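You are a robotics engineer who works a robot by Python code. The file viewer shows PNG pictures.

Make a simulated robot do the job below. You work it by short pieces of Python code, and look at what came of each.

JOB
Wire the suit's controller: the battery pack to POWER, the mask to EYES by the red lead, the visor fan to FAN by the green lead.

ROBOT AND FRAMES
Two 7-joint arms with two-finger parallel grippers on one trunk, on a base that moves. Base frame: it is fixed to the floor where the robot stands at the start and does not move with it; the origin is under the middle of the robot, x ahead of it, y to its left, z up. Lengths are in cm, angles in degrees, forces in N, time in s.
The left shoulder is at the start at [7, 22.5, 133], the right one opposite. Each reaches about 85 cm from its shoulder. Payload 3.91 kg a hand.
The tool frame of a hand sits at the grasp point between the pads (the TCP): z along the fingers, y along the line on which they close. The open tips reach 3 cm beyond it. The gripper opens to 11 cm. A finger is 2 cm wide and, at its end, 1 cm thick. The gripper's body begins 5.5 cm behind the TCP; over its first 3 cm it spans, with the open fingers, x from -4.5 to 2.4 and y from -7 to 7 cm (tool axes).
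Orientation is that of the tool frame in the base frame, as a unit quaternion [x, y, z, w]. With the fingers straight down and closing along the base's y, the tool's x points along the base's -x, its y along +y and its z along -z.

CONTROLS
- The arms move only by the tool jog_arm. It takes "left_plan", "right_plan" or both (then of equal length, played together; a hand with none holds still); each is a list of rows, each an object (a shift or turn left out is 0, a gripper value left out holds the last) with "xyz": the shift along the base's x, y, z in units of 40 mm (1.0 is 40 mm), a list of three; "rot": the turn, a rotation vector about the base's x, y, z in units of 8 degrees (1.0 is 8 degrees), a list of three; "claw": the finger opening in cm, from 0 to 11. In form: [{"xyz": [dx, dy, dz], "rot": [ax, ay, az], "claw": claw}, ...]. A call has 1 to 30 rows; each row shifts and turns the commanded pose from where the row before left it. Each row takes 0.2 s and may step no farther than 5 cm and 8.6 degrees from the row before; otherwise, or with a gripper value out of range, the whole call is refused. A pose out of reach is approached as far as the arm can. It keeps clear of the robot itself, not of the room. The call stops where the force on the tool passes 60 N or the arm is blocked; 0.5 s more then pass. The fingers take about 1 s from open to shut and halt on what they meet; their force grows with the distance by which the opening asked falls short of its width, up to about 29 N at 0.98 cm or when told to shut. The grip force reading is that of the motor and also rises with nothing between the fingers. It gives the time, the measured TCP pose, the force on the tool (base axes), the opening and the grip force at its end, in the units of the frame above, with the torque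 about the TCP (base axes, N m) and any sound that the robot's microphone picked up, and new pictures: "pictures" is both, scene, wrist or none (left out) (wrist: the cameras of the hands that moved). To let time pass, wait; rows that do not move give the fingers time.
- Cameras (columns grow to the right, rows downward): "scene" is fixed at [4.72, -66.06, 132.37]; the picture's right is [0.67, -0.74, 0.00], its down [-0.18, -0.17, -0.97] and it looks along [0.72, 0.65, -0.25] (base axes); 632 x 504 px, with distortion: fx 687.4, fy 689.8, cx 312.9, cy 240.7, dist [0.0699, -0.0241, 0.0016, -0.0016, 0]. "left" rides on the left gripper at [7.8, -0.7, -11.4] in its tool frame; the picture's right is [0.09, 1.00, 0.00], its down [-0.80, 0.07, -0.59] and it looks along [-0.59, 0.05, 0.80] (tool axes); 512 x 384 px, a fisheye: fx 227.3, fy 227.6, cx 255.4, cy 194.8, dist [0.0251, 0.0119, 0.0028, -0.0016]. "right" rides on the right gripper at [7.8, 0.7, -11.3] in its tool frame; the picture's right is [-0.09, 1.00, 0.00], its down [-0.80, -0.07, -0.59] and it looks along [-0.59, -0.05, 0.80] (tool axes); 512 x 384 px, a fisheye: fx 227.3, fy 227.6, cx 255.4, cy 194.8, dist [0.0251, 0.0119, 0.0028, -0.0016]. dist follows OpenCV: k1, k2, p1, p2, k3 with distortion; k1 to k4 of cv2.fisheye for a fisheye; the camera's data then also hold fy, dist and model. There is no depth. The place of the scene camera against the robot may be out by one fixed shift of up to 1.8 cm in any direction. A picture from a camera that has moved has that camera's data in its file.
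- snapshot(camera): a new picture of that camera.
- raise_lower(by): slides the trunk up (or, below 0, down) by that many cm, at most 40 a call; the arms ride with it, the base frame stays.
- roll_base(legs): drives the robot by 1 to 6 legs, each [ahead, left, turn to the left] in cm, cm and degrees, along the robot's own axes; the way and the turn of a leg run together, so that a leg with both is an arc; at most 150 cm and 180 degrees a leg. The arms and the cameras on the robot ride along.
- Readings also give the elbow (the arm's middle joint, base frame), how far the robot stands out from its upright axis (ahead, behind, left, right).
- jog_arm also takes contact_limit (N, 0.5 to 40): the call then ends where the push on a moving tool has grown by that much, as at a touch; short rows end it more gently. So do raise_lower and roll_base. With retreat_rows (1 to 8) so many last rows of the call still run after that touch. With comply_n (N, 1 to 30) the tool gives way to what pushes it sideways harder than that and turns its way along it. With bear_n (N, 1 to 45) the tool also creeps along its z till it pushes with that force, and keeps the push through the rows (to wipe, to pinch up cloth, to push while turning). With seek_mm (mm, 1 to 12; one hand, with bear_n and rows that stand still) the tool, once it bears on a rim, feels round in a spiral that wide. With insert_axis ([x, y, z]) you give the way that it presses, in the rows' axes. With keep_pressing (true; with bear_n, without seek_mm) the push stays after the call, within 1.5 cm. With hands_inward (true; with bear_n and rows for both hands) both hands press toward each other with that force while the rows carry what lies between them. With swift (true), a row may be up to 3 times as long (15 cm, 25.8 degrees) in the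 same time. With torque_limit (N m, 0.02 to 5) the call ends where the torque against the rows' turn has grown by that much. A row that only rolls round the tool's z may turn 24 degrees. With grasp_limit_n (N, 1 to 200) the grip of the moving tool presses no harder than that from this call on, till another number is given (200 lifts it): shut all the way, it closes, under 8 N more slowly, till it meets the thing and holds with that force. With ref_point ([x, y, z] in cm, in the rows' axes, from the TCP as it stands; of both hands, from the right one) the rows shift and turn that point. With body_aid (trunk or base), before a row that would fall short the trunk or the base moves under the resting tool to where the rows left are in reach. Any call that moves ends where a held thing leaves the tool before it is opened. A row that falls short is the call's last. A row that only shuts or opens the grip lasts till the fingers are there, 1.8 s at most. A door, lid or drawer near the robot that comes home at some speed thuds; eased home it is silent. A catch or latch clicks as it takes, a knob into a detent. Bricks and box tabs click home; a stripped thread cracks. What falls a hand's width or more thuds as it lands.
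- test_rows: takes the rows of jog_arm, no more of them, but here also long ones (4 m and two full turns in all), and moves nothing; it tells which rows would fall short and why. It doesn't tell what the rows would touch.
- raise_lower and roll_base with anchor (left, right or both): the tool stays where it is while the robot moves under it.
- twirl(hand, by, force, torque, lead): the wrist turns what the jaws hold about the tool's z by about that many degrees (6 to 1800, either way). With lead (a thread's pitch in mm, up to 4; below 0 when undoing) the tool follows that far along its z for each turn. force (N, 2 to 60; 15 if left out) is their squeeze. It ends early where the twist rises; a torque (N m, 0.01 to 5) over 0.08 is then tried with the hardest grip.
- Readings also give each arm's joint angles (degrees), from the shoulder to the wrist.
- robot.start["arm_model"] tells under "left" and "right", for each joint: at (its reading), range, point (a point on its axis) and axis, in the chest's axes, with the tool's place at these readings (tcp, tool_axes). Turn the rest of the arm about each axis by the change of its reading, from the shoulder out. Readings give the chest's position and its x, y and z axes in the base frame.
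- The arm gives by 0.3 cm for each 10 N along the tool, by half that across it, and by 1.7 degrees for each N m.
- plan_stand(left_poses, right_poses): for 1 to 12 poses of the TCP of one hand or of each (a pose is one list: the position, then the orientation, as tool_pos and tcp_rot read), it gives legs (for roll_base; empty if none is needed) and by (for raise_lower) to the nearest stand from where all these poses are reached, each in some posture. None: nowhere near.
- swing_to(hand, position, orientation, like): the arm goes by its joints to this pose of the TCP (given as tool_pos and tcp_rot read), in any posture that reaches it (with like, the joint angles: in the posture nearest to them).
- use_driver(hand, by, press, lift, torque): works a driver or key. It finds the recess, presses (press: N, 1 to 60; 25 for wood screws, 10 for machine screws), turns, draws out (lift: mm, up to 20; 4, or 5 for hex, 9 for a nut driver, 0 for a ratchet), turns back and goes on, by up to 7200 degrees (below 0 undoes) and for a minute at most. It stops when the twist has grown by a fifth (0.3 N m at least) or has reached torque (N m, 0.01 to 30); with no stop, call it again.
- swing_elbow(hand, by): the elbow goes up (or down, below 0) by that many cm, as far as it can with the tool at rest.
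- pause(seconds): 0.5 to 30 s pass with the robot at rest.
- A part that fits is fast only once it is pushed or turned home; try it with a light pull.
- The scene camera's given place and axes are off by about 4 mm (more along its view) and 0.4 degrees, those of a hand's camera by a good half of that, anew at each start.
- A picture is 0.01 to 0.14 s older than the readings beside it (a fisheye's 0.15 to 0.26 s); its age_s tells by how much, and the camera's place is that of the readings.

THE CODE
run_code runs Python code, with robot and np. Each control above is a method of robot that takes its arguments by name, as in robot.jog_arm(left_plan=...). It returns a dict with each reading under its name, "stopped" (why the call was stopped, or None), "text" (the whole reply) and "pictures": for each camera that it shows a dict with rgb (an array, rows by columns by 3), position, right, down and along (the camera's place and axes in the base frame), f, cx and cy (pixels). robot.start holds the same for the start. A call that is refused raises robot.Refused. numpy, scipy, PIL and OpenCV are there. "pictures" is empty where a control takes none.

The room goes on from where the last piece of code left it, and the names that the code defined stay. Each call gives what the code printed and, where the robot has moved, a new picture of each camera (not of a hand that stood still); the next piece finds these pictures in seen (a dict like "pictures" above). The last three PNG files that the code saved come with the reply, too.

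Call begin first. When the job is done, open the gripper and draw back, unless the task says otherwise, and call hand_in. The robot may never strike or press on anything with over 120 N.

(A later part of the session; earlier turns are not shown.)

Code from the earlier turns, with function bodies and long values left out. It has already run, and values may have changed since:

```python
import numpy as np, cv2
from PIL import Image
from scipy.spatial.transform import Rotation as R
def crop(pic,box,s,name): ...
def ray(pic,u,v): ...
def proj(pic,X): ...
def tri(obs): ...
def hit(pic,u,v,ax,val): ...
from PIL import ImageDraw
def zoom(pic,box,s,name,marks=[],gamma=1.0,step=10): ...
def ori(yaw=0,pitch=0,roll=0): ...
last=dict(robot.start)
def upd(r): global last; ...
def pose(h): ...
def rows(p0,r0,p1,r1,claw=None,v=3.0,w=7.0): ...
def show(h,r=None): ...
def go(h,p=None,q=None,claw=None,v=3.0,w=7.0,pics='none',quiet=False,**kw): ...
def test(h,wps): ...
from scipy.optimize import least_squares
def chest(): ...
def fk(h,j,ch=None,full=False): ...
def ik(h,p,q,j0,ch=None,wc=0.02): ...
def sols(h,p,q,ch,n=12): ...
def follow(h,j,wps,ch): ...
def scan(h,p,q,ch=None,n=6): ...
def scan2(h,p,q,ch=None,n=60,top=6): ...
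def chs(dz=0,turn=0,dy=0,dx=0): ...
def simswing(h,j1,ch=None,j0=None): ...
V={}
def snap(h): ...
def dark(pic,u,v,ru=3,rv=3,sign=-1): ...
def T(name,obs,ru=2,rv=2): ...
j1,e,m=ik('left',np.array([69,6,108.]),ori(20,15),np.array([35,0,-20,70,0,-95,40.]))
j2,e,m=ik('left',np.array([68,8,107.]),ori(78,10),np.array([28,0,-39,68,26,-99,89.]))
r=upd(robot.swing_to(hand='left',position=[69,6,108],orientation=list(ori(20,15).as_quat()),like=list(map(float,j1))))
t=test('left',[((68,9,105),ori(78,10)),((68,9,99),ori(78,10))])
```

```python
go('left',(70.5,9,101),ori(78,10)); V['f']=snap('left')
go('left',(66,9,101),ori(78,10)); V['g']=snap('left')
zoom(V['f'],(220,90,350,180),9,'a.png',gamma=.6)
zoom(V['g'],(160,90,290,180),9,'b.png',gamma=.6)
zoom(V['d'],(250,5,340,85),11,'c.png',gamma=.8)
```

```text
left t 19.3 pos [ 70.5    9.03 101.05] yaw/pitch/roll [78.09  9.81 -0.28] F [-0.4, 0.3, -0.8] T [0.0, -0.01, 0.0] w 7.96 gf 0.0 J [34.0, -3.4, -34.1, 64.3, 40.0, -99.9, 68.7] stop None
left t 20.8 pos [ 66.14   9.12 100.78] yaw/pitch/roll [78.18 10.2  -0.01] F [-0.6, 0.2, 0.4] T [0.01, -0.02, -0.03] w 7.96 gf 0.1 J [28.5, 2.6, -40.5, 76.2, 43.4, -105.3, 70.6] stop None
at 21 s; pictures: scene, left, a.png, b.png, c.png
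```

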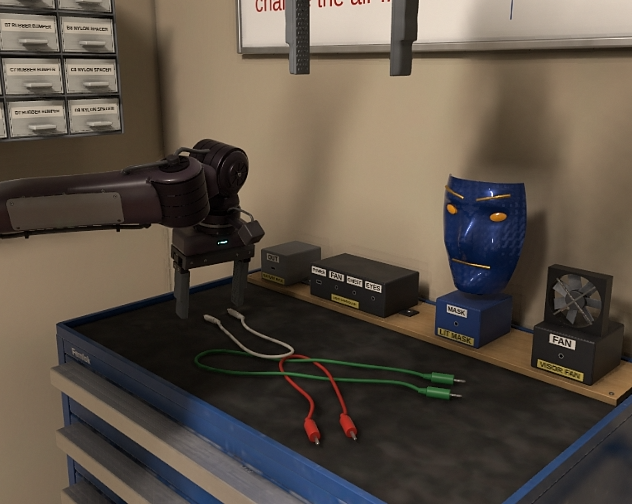

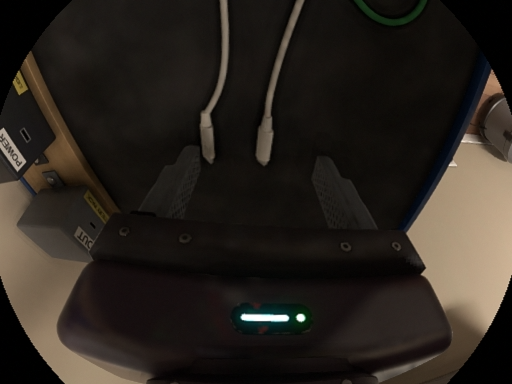

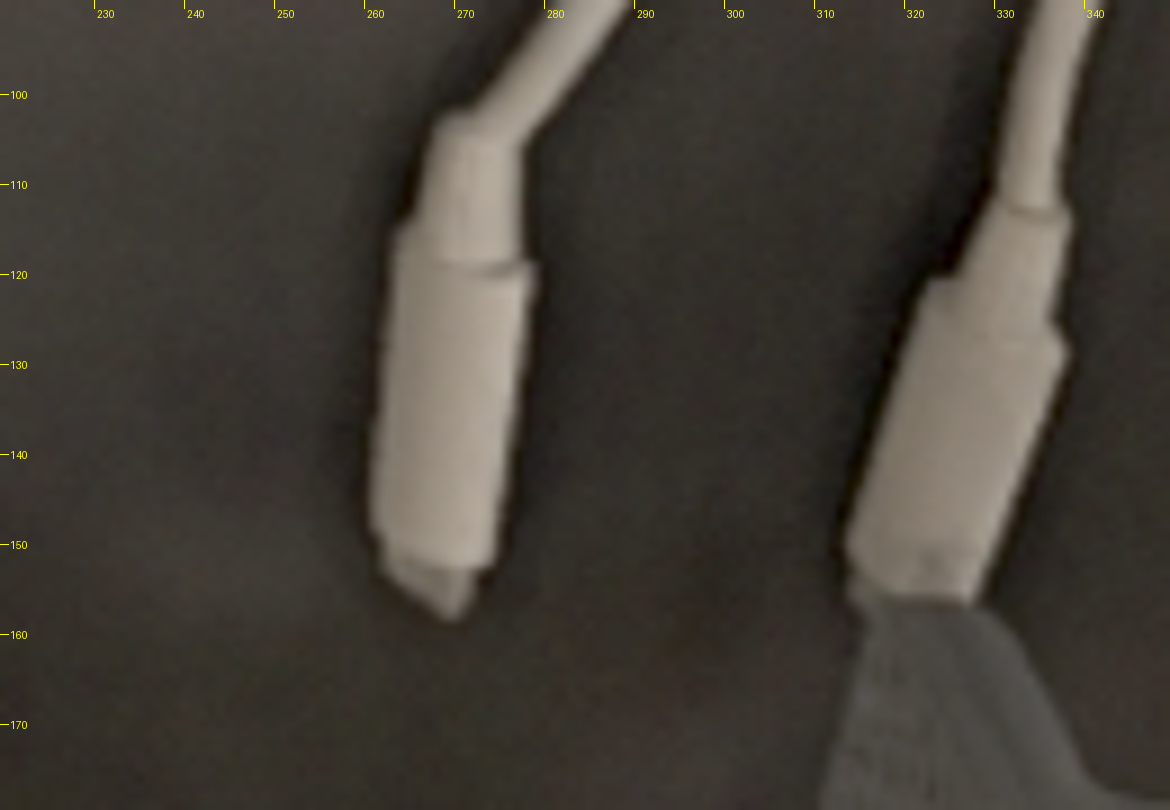

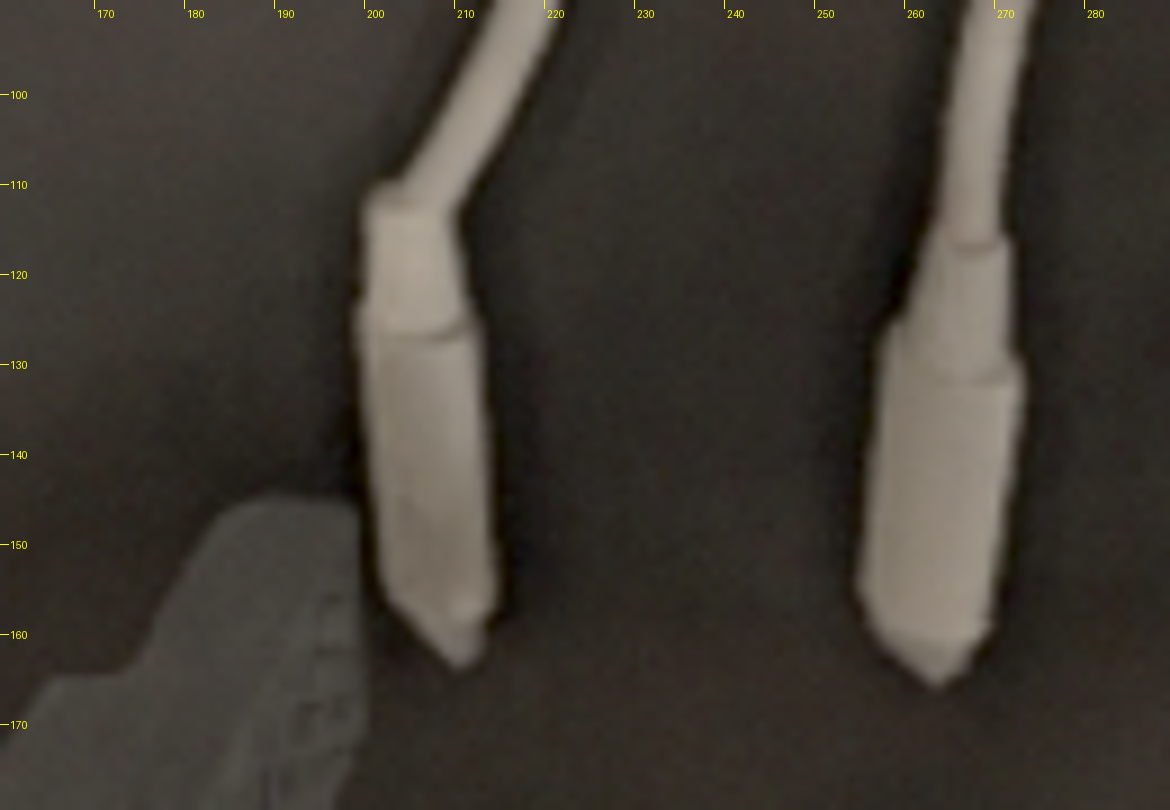

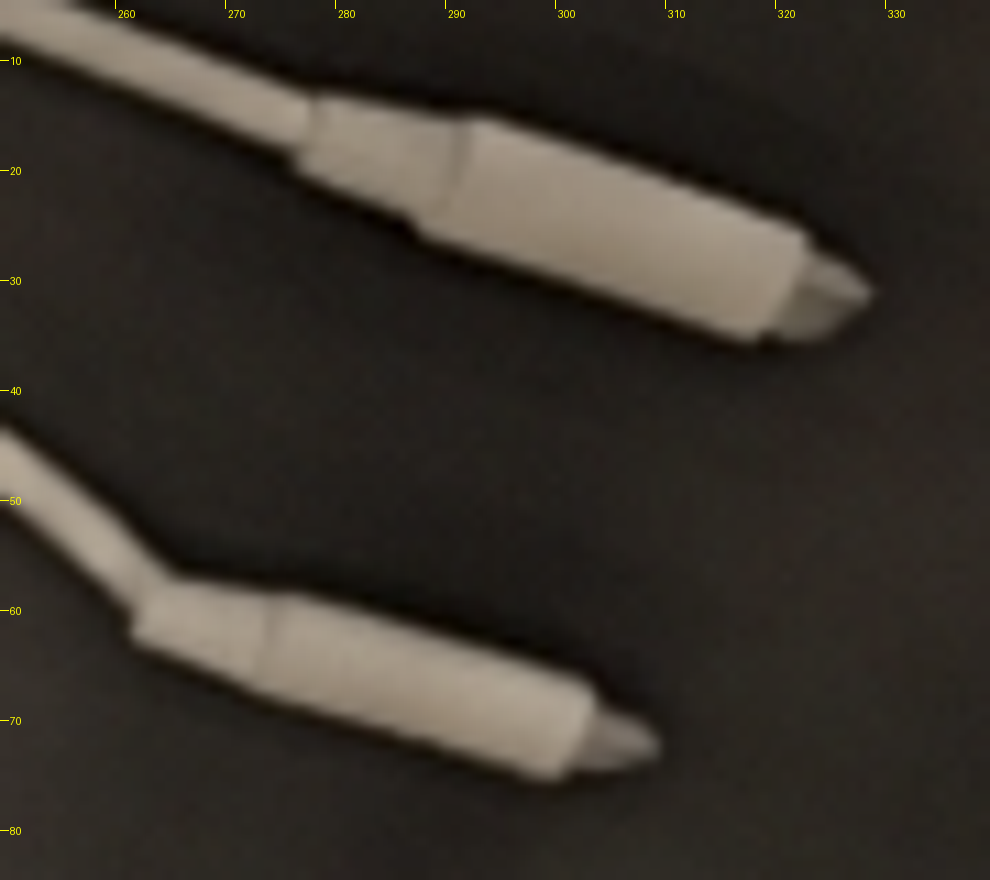

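```python
def TT(name,d):
    X,res=tri([(V[k],*uv) for k,uv in d.items()]); print(name,X,res); return X
A0=TT('A boot',dict(e=(236.7,91.5),f=(272.7,104.5),g=(205,112),d=(263,60),a=(254.5,29.5)))
A1=TT('A rear',dict(e=(237,102),f=(271,117.5),g=(206,125),d=(274.5,63),a=(267,33)))
A2=TT('A front',dict(e=(237.3,128.5),f=(267.7,150),g=(208.3,156),d=(301.5,71),a=(299,42.3)))
B1=TT('B rear',dict(e=(286,104.5),f=(330.5,124.5),g=(265.5,128.5),d=(290,20.7)))
B2=TT('B front',dict(e=(282.5,130),f=(321,153),g=(262.3,157.5),d=(320.5,30.5)))
for a,b in((A1,A2),(B1,B2)):
    d=b-a; print(np.linalg.norm(d),np.degrees(np.arctan2(d[1],d[0])),np.degrees(np.arcsin(d[2]/np.linalg.norm(d))))
for k in 'abcdefg':
    p=V[k]; print(k,p['position'],p['age_s'])
# finger tip corners in tool frame
def toolcam(pic,h='left'):
    p,q=pose(h); qi=q.inv()
    return {**pic,'position':qi.apply(pic['position']-p),'right':qi.apply(pic['right']),'down':qi.apply(pic['down']),'along':qi.apply(pic['along'])}
tc=toolcam(V['g']); print(tc['position'],tc['right'],tc['down'],tc['along'])
print(hit(tc,199.5,145.5,1,-3.98),hit(tc,316,155.5,1,3.98),hit(tc,200,171,1,-3.98),hit(tc,310.5,179,1,3.98))
zoom(V['g'],(130,130,380,240),5,'a.png',[proj(tc,[x,y,z]) for x in(-1,1) for y in(-3.98,3.98) for z in (3,0)],gamma=.5)
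```

```text
A boot [69.19  6.06 96.09] [array([ 1.3, -1.4]), array([-1.1, -0.3]), array([1. , 0.9]), array([-0.5, -0.2]), array([1. , 1.7])]
A rear [69.38  7.09 96.08] [array([ 0.7, -0.8]), array([-0.9, -0.2]), array([1. , 0.6]), array([-0.9, -0.3]), array([1.2, 1.3])]
A front [69.8   9.71 96.26] [array([ 0.5, -0.3]), array([-0.2, -1.1]), array([1.4, 0.1]), array([-0.1,  0.3]), array([0.6, 1.7])]
B rear [65.16  7.78 96.41] [array([1. , 0.4]), array([-1.9, -0.1]), array([0.4, 1. ]), array([-1.3, -0.7])]
B front [65.64 10.49 96.18] [array([0.4, 0.4]), array([-1.3, -0.2]), array([0.7, 0.6]), array([-0.9, -0.4])]
2.66893807486413 80.78435052961332 3.8302335590319276
2.7578451467349034 80.0223829545532 -4.727797921398801
a [ 60.46   6.14 113.93] 0.201
b [ 63.4   10.38 108.34] 0.219
c [ 63.48   0.28 108.72] 0.204
d [ 60.81   5.41 116.16] 0.217
e [ 66.75  -0.66 114.83] 0.213
f [ 69.22  -0.42 110.91] 0.214
g [ 64.69  -0.45 110.53] 0.216
[  7.79  -0.54 -11.31] [ 0.08  1.   -0.  ] [-0.8   0.07 -0.59] [-0.59  0.05  0.8 ]
[ 0.92 -3.98  3.5 ] [1.62 3.98 1.83] [-1.09 -3.98  3.27] [-0.18  3.98  1.77]
at 21 s; pictures: a.png
```

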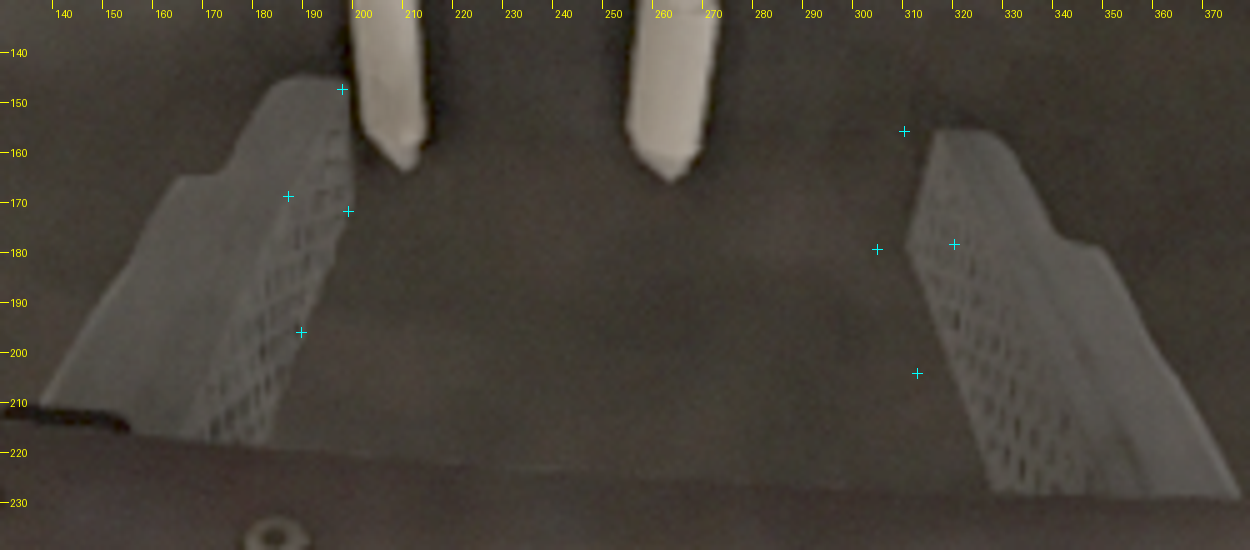

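```python
r=robot.snapshot(camera='left'); print(r['text'][:600]); print(r.keys())
r2=upd(robot.pause(seconds=1)); show('left')
pic=snap('left'); tc=toolcam(pic); print(pic['position'],tc['position'],tc['right'],tc['down'],tc['along'])
```

```text
taken
dict_keys(['stopped', 'text', 'taken', 'pictures'])
left t 21.8 pos [ 66.18   9.11 100.77] yaw/pitch/roll [78.18 10.2  -0.01] F [-0.4, 0.6, -0.6] T [0.0, 0.01, -0.01] w 7.96 gf 0.0 J [28.5, 2.6, -40.5, 76.2, 43.4, -105.3, 70.6] stop None
[ 64.73  -0.46 110.51] [  7.79  -0.54 -11.3 ] [ 0.08  1.   -0.  ] [-0.8   0.07 -0.59] [-0.59  0.05  0.8 ]
at 22 s; pictures: scene
```

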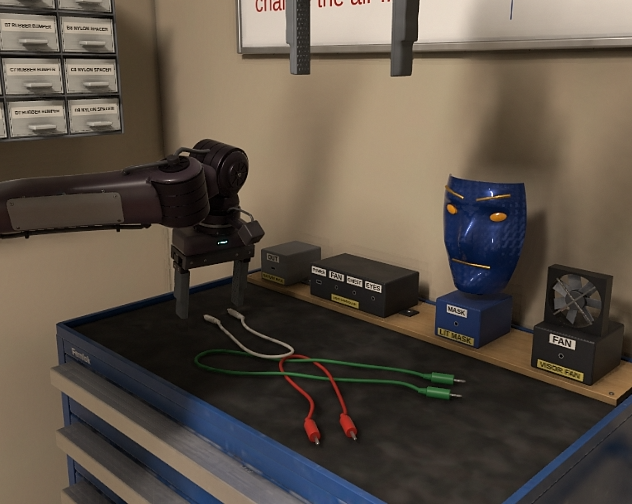

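```python
CMD={}
def cur(h): return CMD.get(h) or pose(h)
def mv(h,p=None,q=None,claw=None,v=3.0,w=7.0,quiet=False,settle=0,**kw):
    p0,q0=cur(h)
    p=p0 if p is None else np.array(p,float); q=q0 if q is None else q
    rs=rows(p0,q0,p,q,claw,v,w)+[{'xyz':[0,0,0]}]*settle
    while rs:
        r=upd(robot.jog_arm(**{h+'_plan':rs[:30]},pictures='none',**kw)); rs=rs[30:]
        if r['stopped']: break
    pm,qm=pose(h)
    if r['stopped'] or np.linalg.norm(pm-p)>0.5 or np.degrees((qm*q.inv()).magnitude())>1.5 or 'bear_n' in kw: CMD[h]=None
    else: CMD[h]=(p,q)
    if not quiet: show(h,r)
    for l in r['text'].split('\n'):
        if any(s in l.lower() for s in('sound','short','heard','click','stop','went','felt')): print('   >>',l)
    return r
G=(A1+A2)/2; qA=ori(80.5,8); ax=np.array([np.cos(np.radians(80.5)),np.sin(np.radians(80.5)),0])
pA=G-0.15*ax-qA.apply([0,0,2.5]); print(pA)
mv('left',pA+[0,0,2],qA,claw=3.4,settle=3)
r=mv('left',pA+[0,0,-0.6],qA,v=0.2,contact_limit=3)
V['h']=snap('left'); zoom(V['h'],(190,100,330,210),8,'a.png',gamma=.6)
```

```text
[69.51  7.91 98.65]
left t 23.5 pos [ 69.34   7.99 100.74] yaw/pitch/roll [80.24  7.81  0.02] F [-0.4, 0.2, -0.1] T [0.0, -0.01, 0.03] w 3.42 gf 0.0 J [32.6, -3.9, -34.2, 66.0, 41.8, -101.2, 69.8] stop None
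left t 26.1 pos [69.24  7.91 99.11] yaw/pitch/roll [80.25  7.72  0.09] F [0.2, -0.2, -0.1] T [-0.03, 0.01, 0.04] w 3.42 gf 0.9 J [31.7, -5.1, -32.8, 63.8, 41.5, -98.2, 69.4] stop stopped in row 11 (left hand): the force on the tool changed by as much as was asked; the commanded pose now lies on the row's line, as far along as the tool got
   >> stopped in row 11 (left hand): the force on the tool changed by as much as was asked; the commanded pose now lies on the row's line, as far along as the tool got
at 26 s; pictures: scene, left, a.png
```

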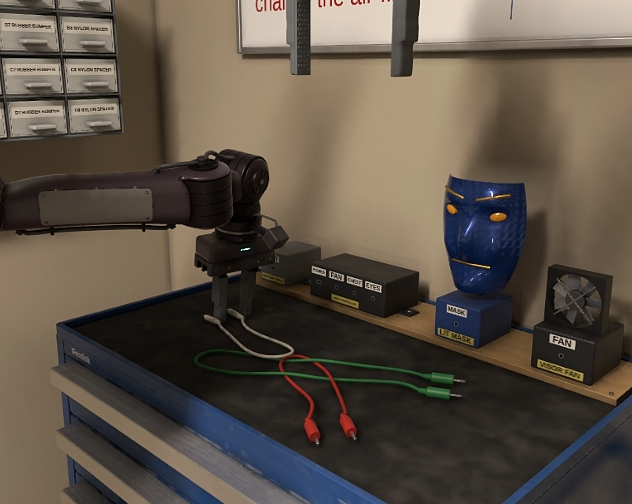

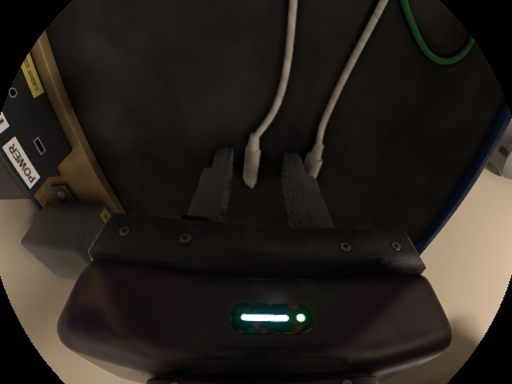

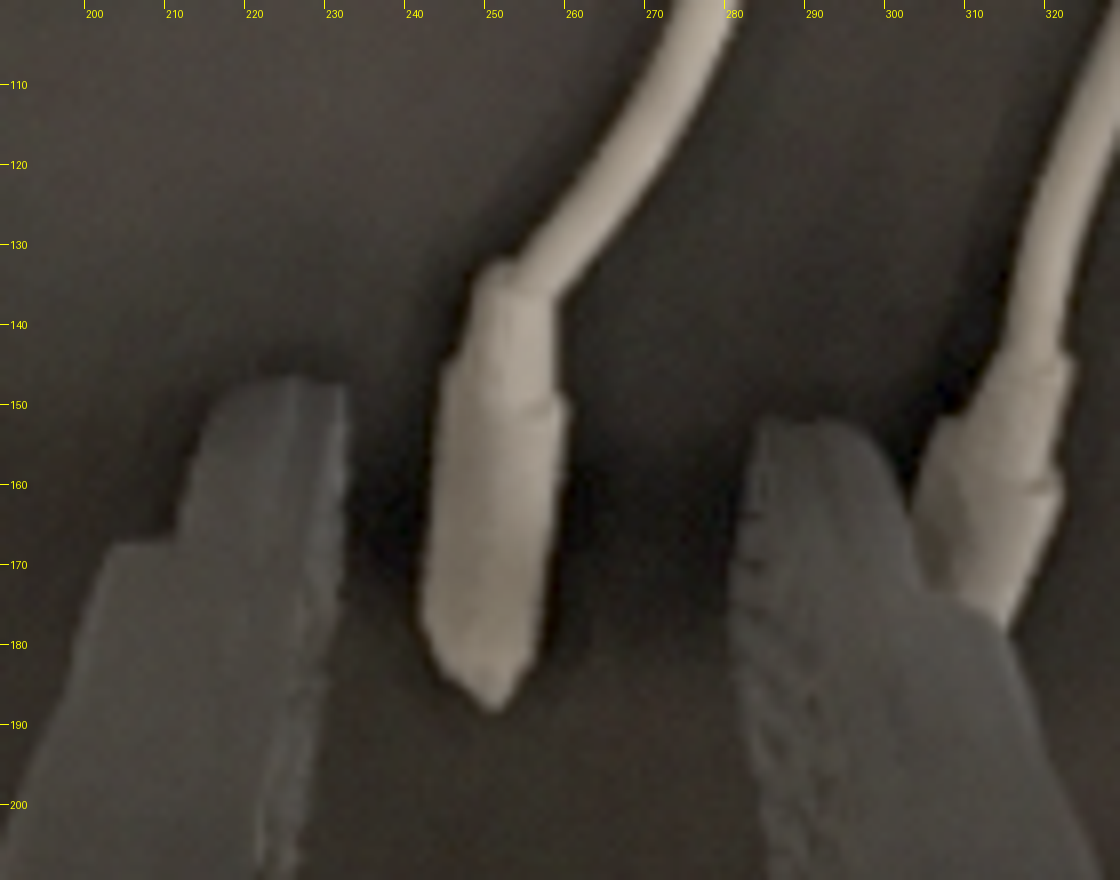

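```python
p,q=pose('left')
mv('left',p+q.apply([0,-0.3,0]),q,claw=1.9,settle=3)
r=mv('left',claw=0,settle=4,grasp_limit_n=6)
V['i']=snap('left'); zoom(V['i'],(205,115,315,205),10,'a.png',gamma=.6)
```

```text
left t 27.0 pos [69.58  7.78 99.14] yaw/pitch/roll [80.25  7.72  0.09] F [-1.1, 0.5, -0.2] T [0.01, 0.01, 0.01] w 1.91 gf 0.1 J [32.3, -5.6, -32.4, 62.7, 41.2, -97.9, 69.4] stop None
left t 30.0 pos [69.63  7.79 99.17] yaw/pitch/roll [80.27  7.78  0.34] F [0.5, -0.2, 0.8] T [0.01, -0.03, 0.0] w 0.86 gf 7.4 J [32.4, -5.6, -32.2, 62.6, 41.1, -97.9, 69.4] stop None
at 30 s; pictures: scene, left, a.png
```

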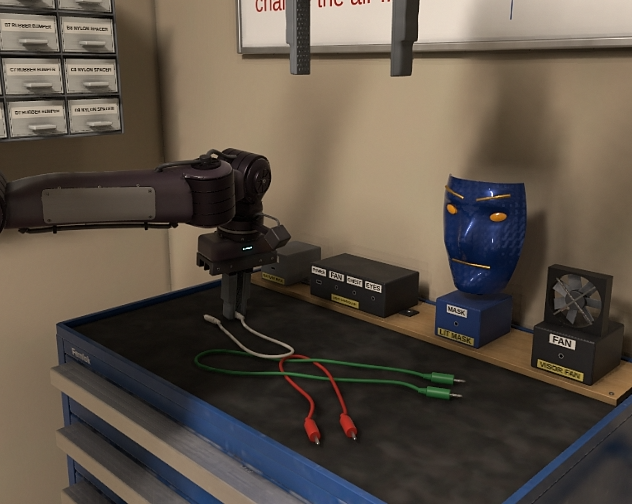

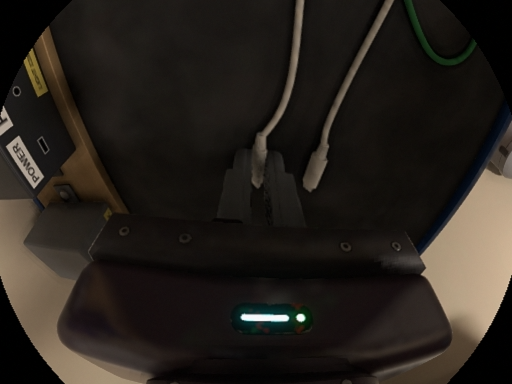

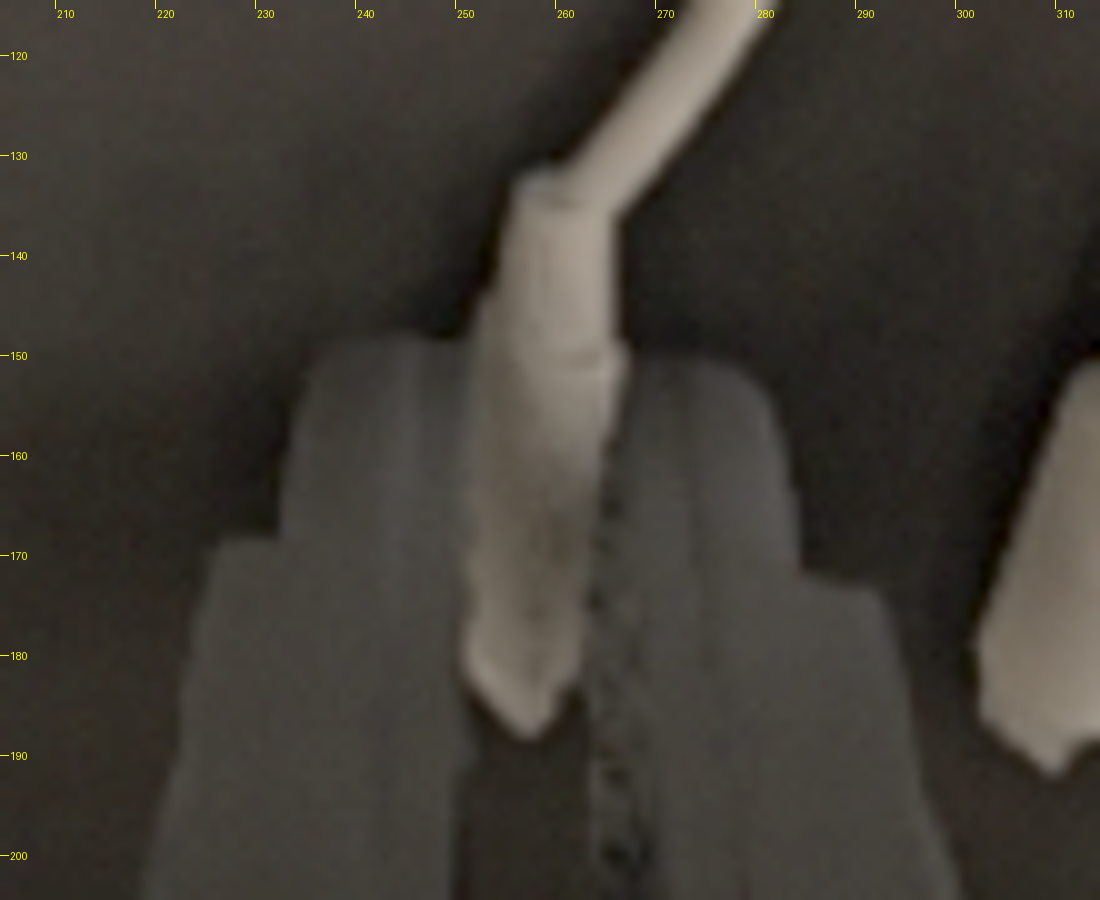

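```python
from scipy.spatial import ConvexHull
from scipy import ndimage as ndi
def projN(pic,X):
    c=np.linalg.solve(np.array([pic['right'],pic['down'],pic['along']]).T,(np.asarray(X,float)-pic['position']).T).T
    k=pic['dist']; r=np.hypot(c[:,0],c[:,1]); t=np.arctan2(r,c[:,2]); td=t*(1+k[0]*t**2+k[1]*t**4+k[2]*t**6+k[3]*t**8)
    return np.c_[pic['f']*c[:,0]/r*td+pic['cx'],pic['fy']*c[:,1]/r*td+pic['cy']]
TH=np.linspace(0,2*np.pi,32,endpoint=False)+0.01
def ring(x,W,H,n=2.0):
    c,s=np.cos(TH),np.sin(TH)
    return np.c_[np.full(len(TH),x),W/2*np.sign(c)*np.abs(c)**(2/n),H/2*np.sign(s)*np.abs(s)**(2/n)]
def usb(sh):
    Lb,W,H,n,Lt,Wt,Lr,d1,d2=sh
    return [np.r_[ring(0,W,H,n),ring(-Lb,W,H,n)],np.r_[ring(-0.1,0.83,0.25,3.5),ring(Lt-0.15,0.83,0.25,3.5),ring(Lt,Wt,0.15,3.5)],np.r_[ring(-Lb,d1,d1),ring(-Lb-Lr,d2,d2)]]
def prot(a): return R.from_euler('ZYX',[a[0],-a[1],a[2]],degrees=True)
def sdist(pic,parts,pos,rot,pts):
    ds=[]
    for v in parts:
        uv=projN(pic,rot.apply(v)+pos); e=ConvexHull(uv).equations
        ds.append((pts@e[:,:2].T+e[:,2]).max(1))
    return np.min(ds,0)
def edgepts(pic,parts,pos,rot,band=3.0,s=4):
    uv=projN(pic,rot.apply(np.vstack(parts))+pos); lo=np.maximum(uv.min(0).astype(int)-8,0); hi=uv.max(0).astype(int)+9
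    g=np.asarray(pic['rgb']).astype(np.float32)[lo[1]:hi[1],lo[0]:hi[0],0]
    g=cv2.resize(g,None,fx=s,fy=s,interpolation=cv2.INTER_CUBIC)
    g=cv2.GaussianBlur(g,(0,0),1.5)
    e=cv2.Canny(np.clip(g*255/g.max(),0,255).astype(np.uint8),25,50,L2gradient=True)
    yy,xx=np.nonzero(e); pts=np.c_[(xx+.5)/s-.5+lo[0],(yy+.5)/s-.5+lo[1]]
    d=sdist(pic,parts,pos,rot,pts); return pts[np.abs(d)<band][::2]
def overlay(pic,parts,pos,rot,s=8,pts=None,gamma=.6,half=36):
    c=projN(pic,rot.apply(np.vstack(parts))+pos).mean(0).astype(int); box=(c[0]-half,c[1]-half,c[0]+half,c[1]+half)
    a=(255*(np.asarray(pic['rgb'])/255.)**gamma).astype(np.uint8); im=Image.fromarray(a).crop(box); im=im.resize((im.width*s,im.height*s),Image.BICUBIC); d=ImageDraw.Draw(im)
    for v in parts:
        uv=projN(pic,rot.apply(v)+pos); h=uv[ConvexHull(uv).vertices]; h=(np.r_[h,h[:1]]-box[:2]+.5)*s; d.line([tuple(x) for x in h],fill=(0,255,255))
    if pts is not None:
        for x in (pts-box[:2]+.5)*s: d.point(tuple(x),fill=(255,0,0))
    return im
def sheet(ims,name,cols=3):
    w,h=ims[0].size; n=len(ims); out=Image.new('RGB',(w*min(cols,n),h*((n+cols-1)//cols)))
    for i,im in enumerate(ims): out.paste(im,((i%cols)*w,(i//cols)*h))
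    out.save(name)
def fitplug(pics,x0,sh0,freeshape=False,model=usb,offs=True):
    x=np.r_[x0,sh0,np.zeros(2*len(pics))]; ns=len(sh0)
    for band in (3,2,1.3):
        E=[edgepts(p,model(x[6:6+ns]),x[:3],prot(x[3:6]),band) if band==3 else edgepts({**p,'cx':p['cx']+x[6+ns+2*i],'cy':p['cy']+x[7+ns+2*i]},model(x[6:6+ns]),x[:3],prot(x[3:6]),band) for i,p in enumerate(pics)]
        def f(x):
            parts=model(x[6:6+ns]); o=x[6+ns:].reshape(-1,2)
            return np.r_[np.concatenate([sdist(p,parts,x[:3],prot(x[3:6]),e-oo) for p,e,oo in zip(pics,E,o)]),o.ravel()*(0.3 if offs else 50),(x[6:6+ns]-sh0)*(1 if freeshape else 300)]
        s=least_squares(f,x,loss='soft_l1',f_scale=0.3,x_scale=np.r_[[.1]*3,[2]*3,[.05]*ns,[1]*(2*len(pics))],max_nfev=40); x=s.x
    o=x[6+ns:].reshape(-1,2)
    ims=[overlay({**p,'cx':p['cx']+oo[0],'cy':p['cy']+oo[1]},model(x[6:6+ns]),x[:3],prot(x[3:6]),6,e) for p,e,oo in zip(pics,E,o)]
    print('pose',x[:6],'shape',x[6:6+ns],'offs',o.ravel(),'med',np.median(np.abs(s.fun)))
    return x[:6],x[6:6+ns],ims
sh0=np.array([2.6,1.22,0.7,2.6,0.7,0.6,1.0,0.75,0.6])
xA,SH,ims=fitplug([V[k] for k in 'acdefh'],np.r_[A2[:2],96.3,80.5,0,45],sh0,True); sheet(ims,'a.png')
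xB,SH2,ims=fitplug([V[k] for k in 'degi'],np.r_[B2[:2],96.3,80.5,0,35],SH,True); sheet(ims,'b.png',4)
```

```text
pose [69.59  9.37 97.07 80.    0.93 45.53] shape [2.54 1.16 0.75 2.11 0.59 0.78 1.07 0.76 0.59] offs [ 1.71 -3.92  0.23 -3.35  2.12 -1.53 -2.3  -1.54 -2.61 -2.24 -5.21 -2.49] med 0.17704848118086147
pose [65.42  9.5  97.73 79.25 -1.87 43.84] shape [2.34 1.16 0.73 2.07 0.56 0.65 1.11 0.8  0.49] offs [ 8.05 -0.19 -4.72 -0.41 -2.77 -3.12 -7.16 -2.09] med 0.1770692566755656
at 30 s; pictures: a.png, b.png
```

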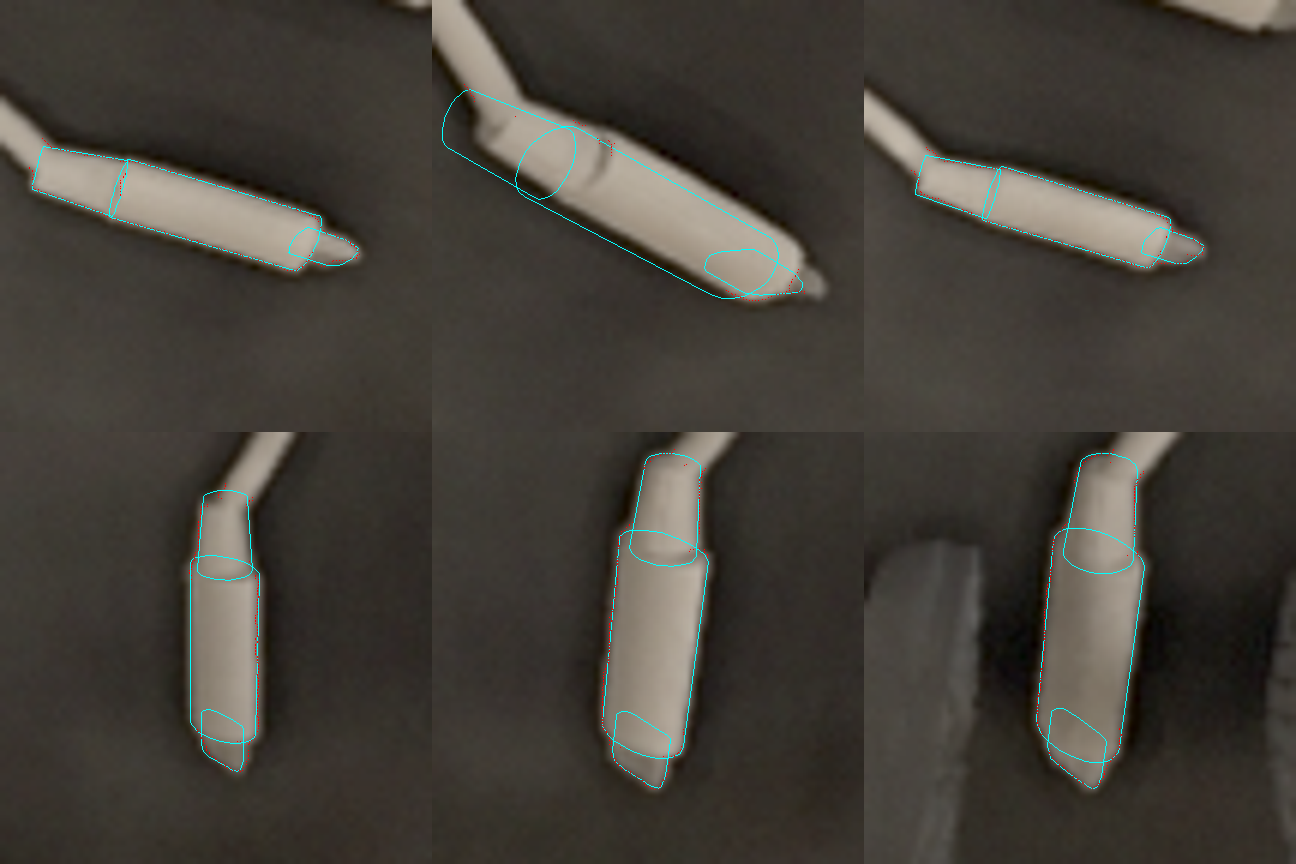

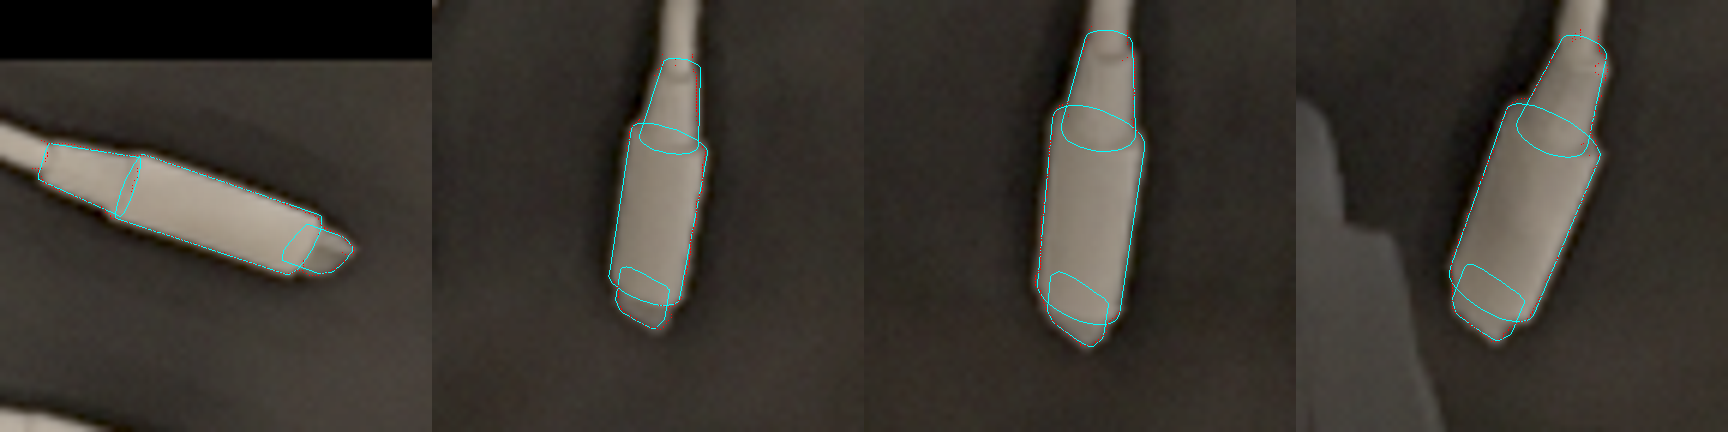

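```python
mv('left',claw=2.6,settle=4)
p,q=cur('left'); mv('left',p+[0,0,2.5],q)
V['j']=snap('left')
qv=ori(80.3,0); side=np.array([-np.sin(np.radians(80.3)),np.cos(np.radians(80.3)),0])
c=np.array([69.62,8.35,0])
mv('left',c-0.35*side+[0,0,101.0],qv,claw=0,settle=5)
r=mv('left',c-0.35*side+[0,0,99.2],qv,v=0.15,contact_limit=2)
V['k']=snap('left'); zoom(V['j'],(205,100,325,190),8,'a.png',gamma=.6); zoom(V['k'],(205,100,325,190),8,'b.png',gamma=.6)
```

```text
left t 31.4 pos [69.62  7.77 99.11] yaw/pitch/roll [80.27  7.78  0.34] F [-0.1, 0.0, 0.1] T [0.01, -0.03, 0.04] w 2.56 gf 0.0 J [32.4, -5.7, -32.2, 62.5, 41.1, -97.9, 69.4] stop None
left t 32.2 pos [ 69.65   7.9  101.64] yaw/pitch/roll [80.27  7.78  0.34] F [-0.2, -0.7, -0.9] T [0.0, -0.02, -0.01] w 2.56 gf 0.1 J [33.7, -3.8, -34.5, 66.0, 41.9, -102.6, 69.8] stop None
left t 34.1 pos [ 70.03   8.38 101.12] yaw/pitch/roll [80.67 -0.07 -0.09] F [-0.1, -0.5, -0.4] T [0.01, 0.02, 0.0] w 0.0 gf 5.4 J [31.3, -7.0, -23.6, 66.5, 40.3, -100.0, 64.4] stop None
left t 36.4 pos [ 70.09   8.42 100.03] yaw/pitch/roll [80.67  0.07  0.09] F [0.5, -0.6, -1.0] T [-0.01, 0.01, 0.04] w 0.0 gf 15.0 J [31.2, -7.9, -22.6, 64.6, 39.9, -98.0, 64.2] stop stopped in row 9 (left hand): the force on the tool changed by as much as was asked; the commanded pose now lies on the row's line, as far along as the tool got
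   >> stopped in row 9 (left hand): the force on the tool changed by as much as was asked; the commanded pose now lies on the row's line, as far along as the tool got
at 36 s; pictures: scene, left, a.png, b.png
```

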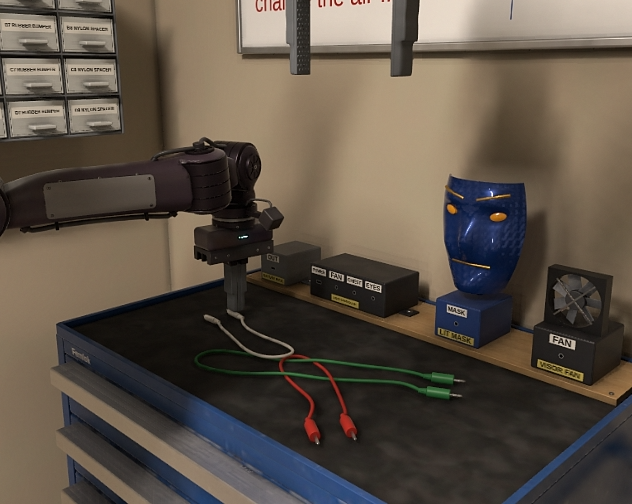

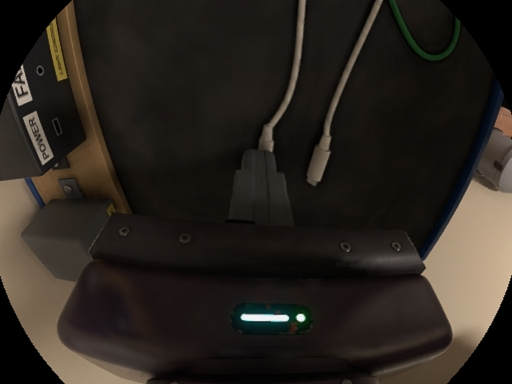

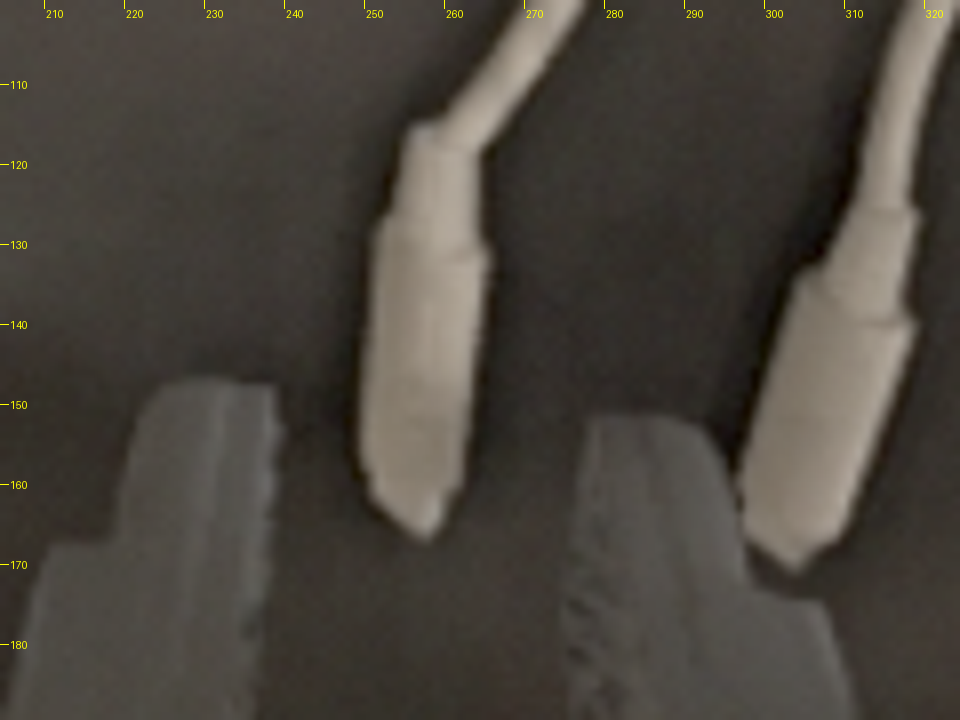

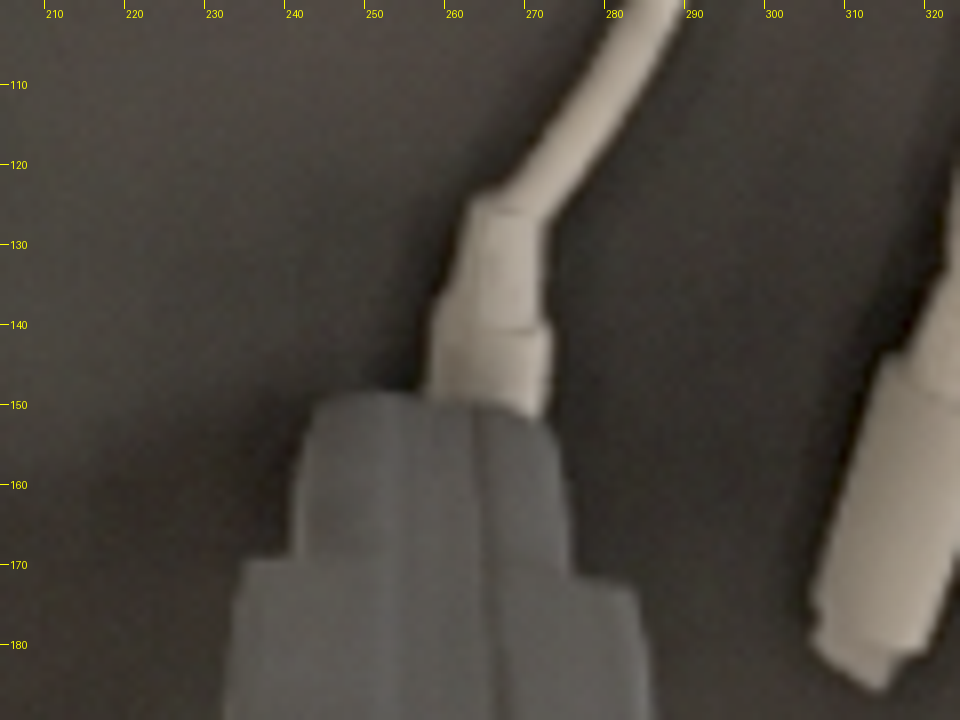

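```python
p,q=pose('left')
r=mv('left',p+0.8*side,q,v=0.08,settle=3,bear_n=3)
V['l']=snap('left')
p,q=pose('left'); mv('left',p+[0,0,1.5],q,v=0.5); mv('left',claw=4,settle=5)
V['m']=snap('left'); zoom(V['l'],(205,100,325,190),8,'a.png',gamma=.6); zoom(V['m'],(205,100,325,190),8,'b.png',gamma=.6)
```

```text
left t 39.8 pos [69.36  8.46 99.82] yaw/pitch/roll [80.67  0.07  0.09] F [0.4, 1.0, 3.2] T [-0.01, 0.01, 0.04] w 0.0 gf 14.6 J [29.7, -7.2, -23.4, 66.5, 40.5, -98.4, 64.2] stop None
left t 41.3 pos [ 69.52   8.38 101.04] yaw/pitch/roll [80.67  0.07  0.09] F [0.1, -0.3, 0.6] T [0.01, 0.01, -0.03] w 0.0 gf 14.9 J [30.4, -6.3, -24.7, 68.1, 40.9, -100.9, 64.6] stop None
left t 43.2 pos [ 69.52   8.42 101.08] yaw/pitch/roll [80.59 -0.01  0.16] F [0.7, -0.5, 0.7] T [0.0, 0.0, -0.02] w 4.03 gf 0.0 J [30.5, -6.3, -24.7, 68.1, 40.8, -101.0, 64.6] stop None
at 43 s; pictures: scene, left, a.png, b.png
```

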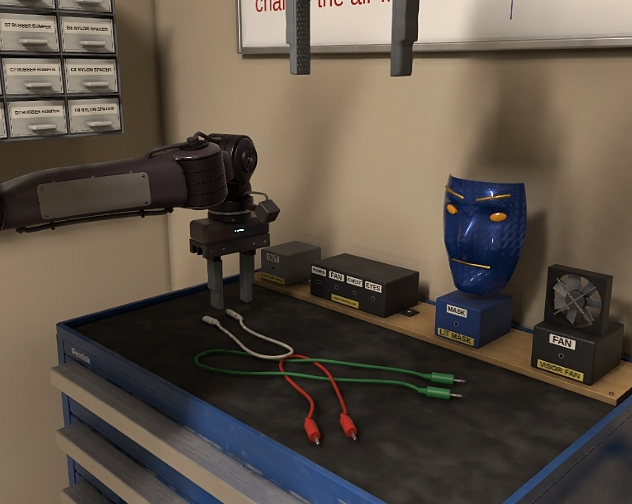

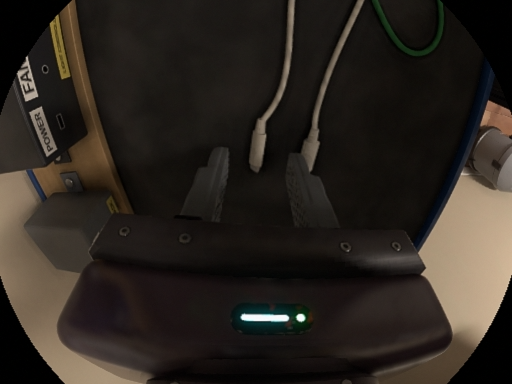

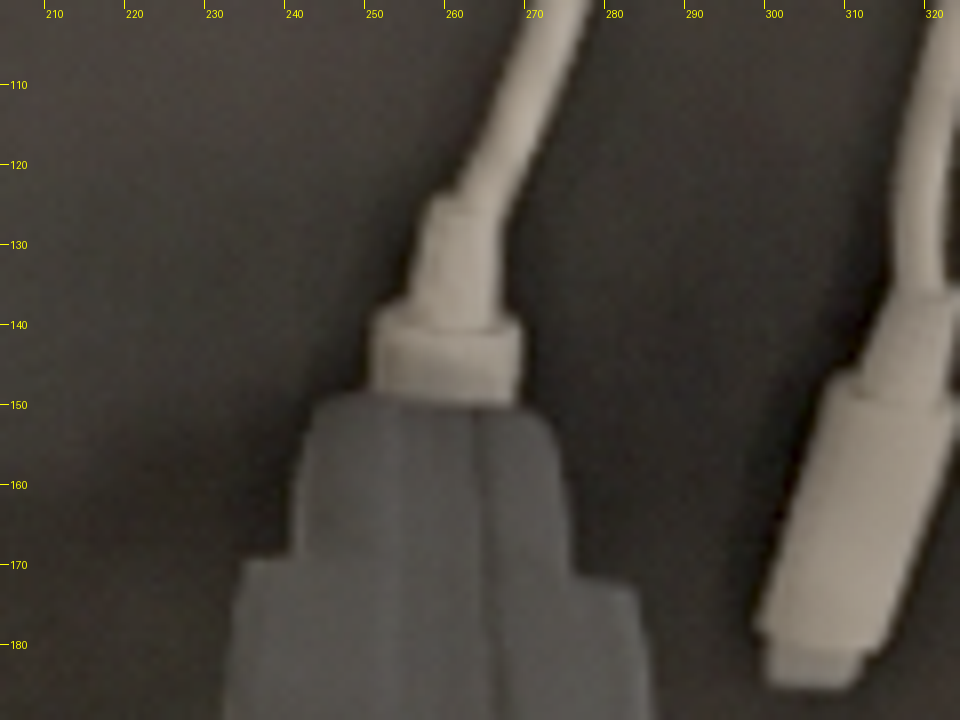

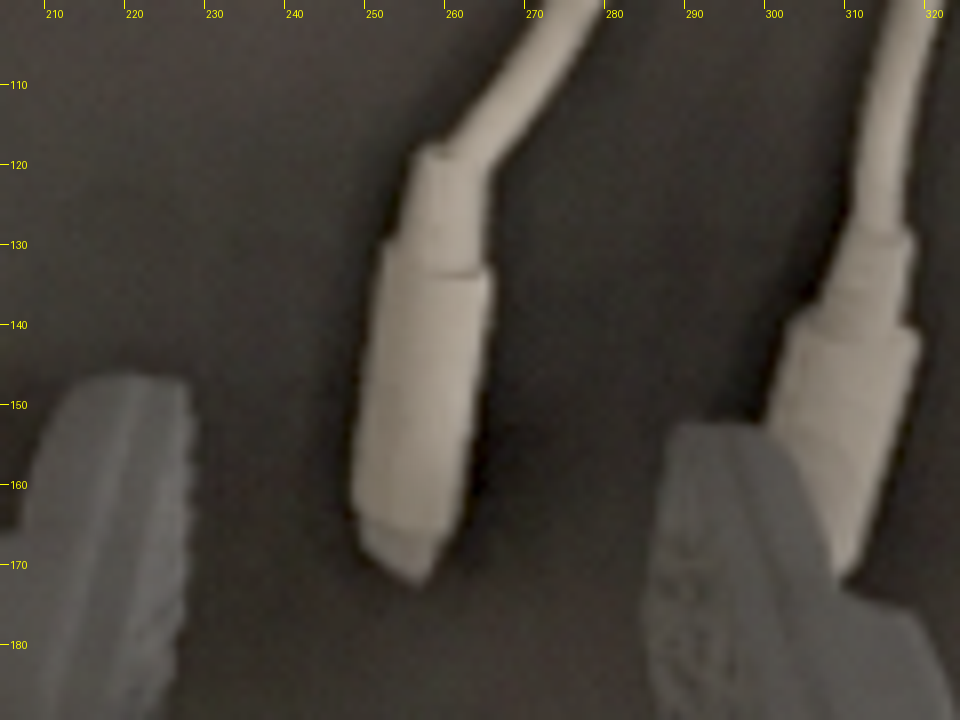

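```python
SH=np.array([2.65,1.21,0.76,2.1,0.62,0.8,1.1,0.79,0.6])
def fit1(pic,x0,zfix=None,model=usb,sh=None,mask=None,pitchw=0.3,extra=None):
    sh=SH if sh is None else sh; parts=model(sh); x=np.array(x0,float); x0=x.copy()
    for band in (4,2.5,1.5,1.2):
        e=edgepts(pic,parts,x[:3],prot(x[3:6]),band)
        if mask is not None: e=e[mask(e)]
        def f(x):
            pr=[(x[2]-x0[2])*30,(x[4]-x0[4])*pitchw] if extra is None else extra(x)
            return np.r_[sdist(pic,parts,x[:3],prot(x[3:6]),e),pr]
        s=least_squares(f,x,loss='soft_l1',f_scale=0.3,x_scale=[.1,.1,.1,2,2,2],max_nfev=40); x=s.x
    print('fit',x,'med',round(np.median(np.abs(s.fun)),2),len(e))
    return x,overlay(pic,parts,x[:3],prot(x[3:6]),6,e)
def guess(pic,front,rear,z,roll):
    a=hit(pic,*front,2,z); b=hit(pic,*rear,2,z); return np.r_[a,np.degrees(np.arctan2(*(a-b)[1::-1])),0,roll]
upd(robot.pause(seconds=3)); mv('left',claw=10,settle=5); V['n']=snap('left')
ims=[]
for k in 'mn':
    x,im=fit1(V[k],guess(V[k],(255,163.5),(260,132),96.4,38)); ims.append(im)
x,im=fit1(V['n'],guess(V['n'],(304,170),(311.5,141),96.4,30)); ims.append(im)
x,im=fit1(V['l'],guess(V['l'],(307,178),(316,148),96.3,0)); ims.append(im)
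x,im=fit1(V['j'],guess(V['j'],(256,159),(258.5,129),96.4,45)); ims.append(im)
sheet(ims,'a.png')
```

```text
left t 48.6 pos [ 69.49   8.4  101.09] yaw/pitch/roll [80.59 -0.09  0.07] F [0.7, -0.8, 0.3] T [0.01, -0.01, 0.02] w 9.94 gf 0.1 J [30.3, -6.3, -24.6, 68.3, 40.9, -101.0, 64.5] stop None
fit [69.62  9.27 96.4  78.02 -0.06 44.85] med 0.14 260
fit [69.61  9.27 96.4  78.36  0.74 46.24] med 0.15 267
fit [65.6  10.07 96.41 80.27 -5.64  7.74] med 0.18 247
fit [65.44 10.37 96.31 78.44 -4.17  3.99] med 0.14 274
fit [69.77  9.55 96.4  80.33  0.54 47.03] med 0.16 237
at 49 s; pictures: scene, left, a.png
```

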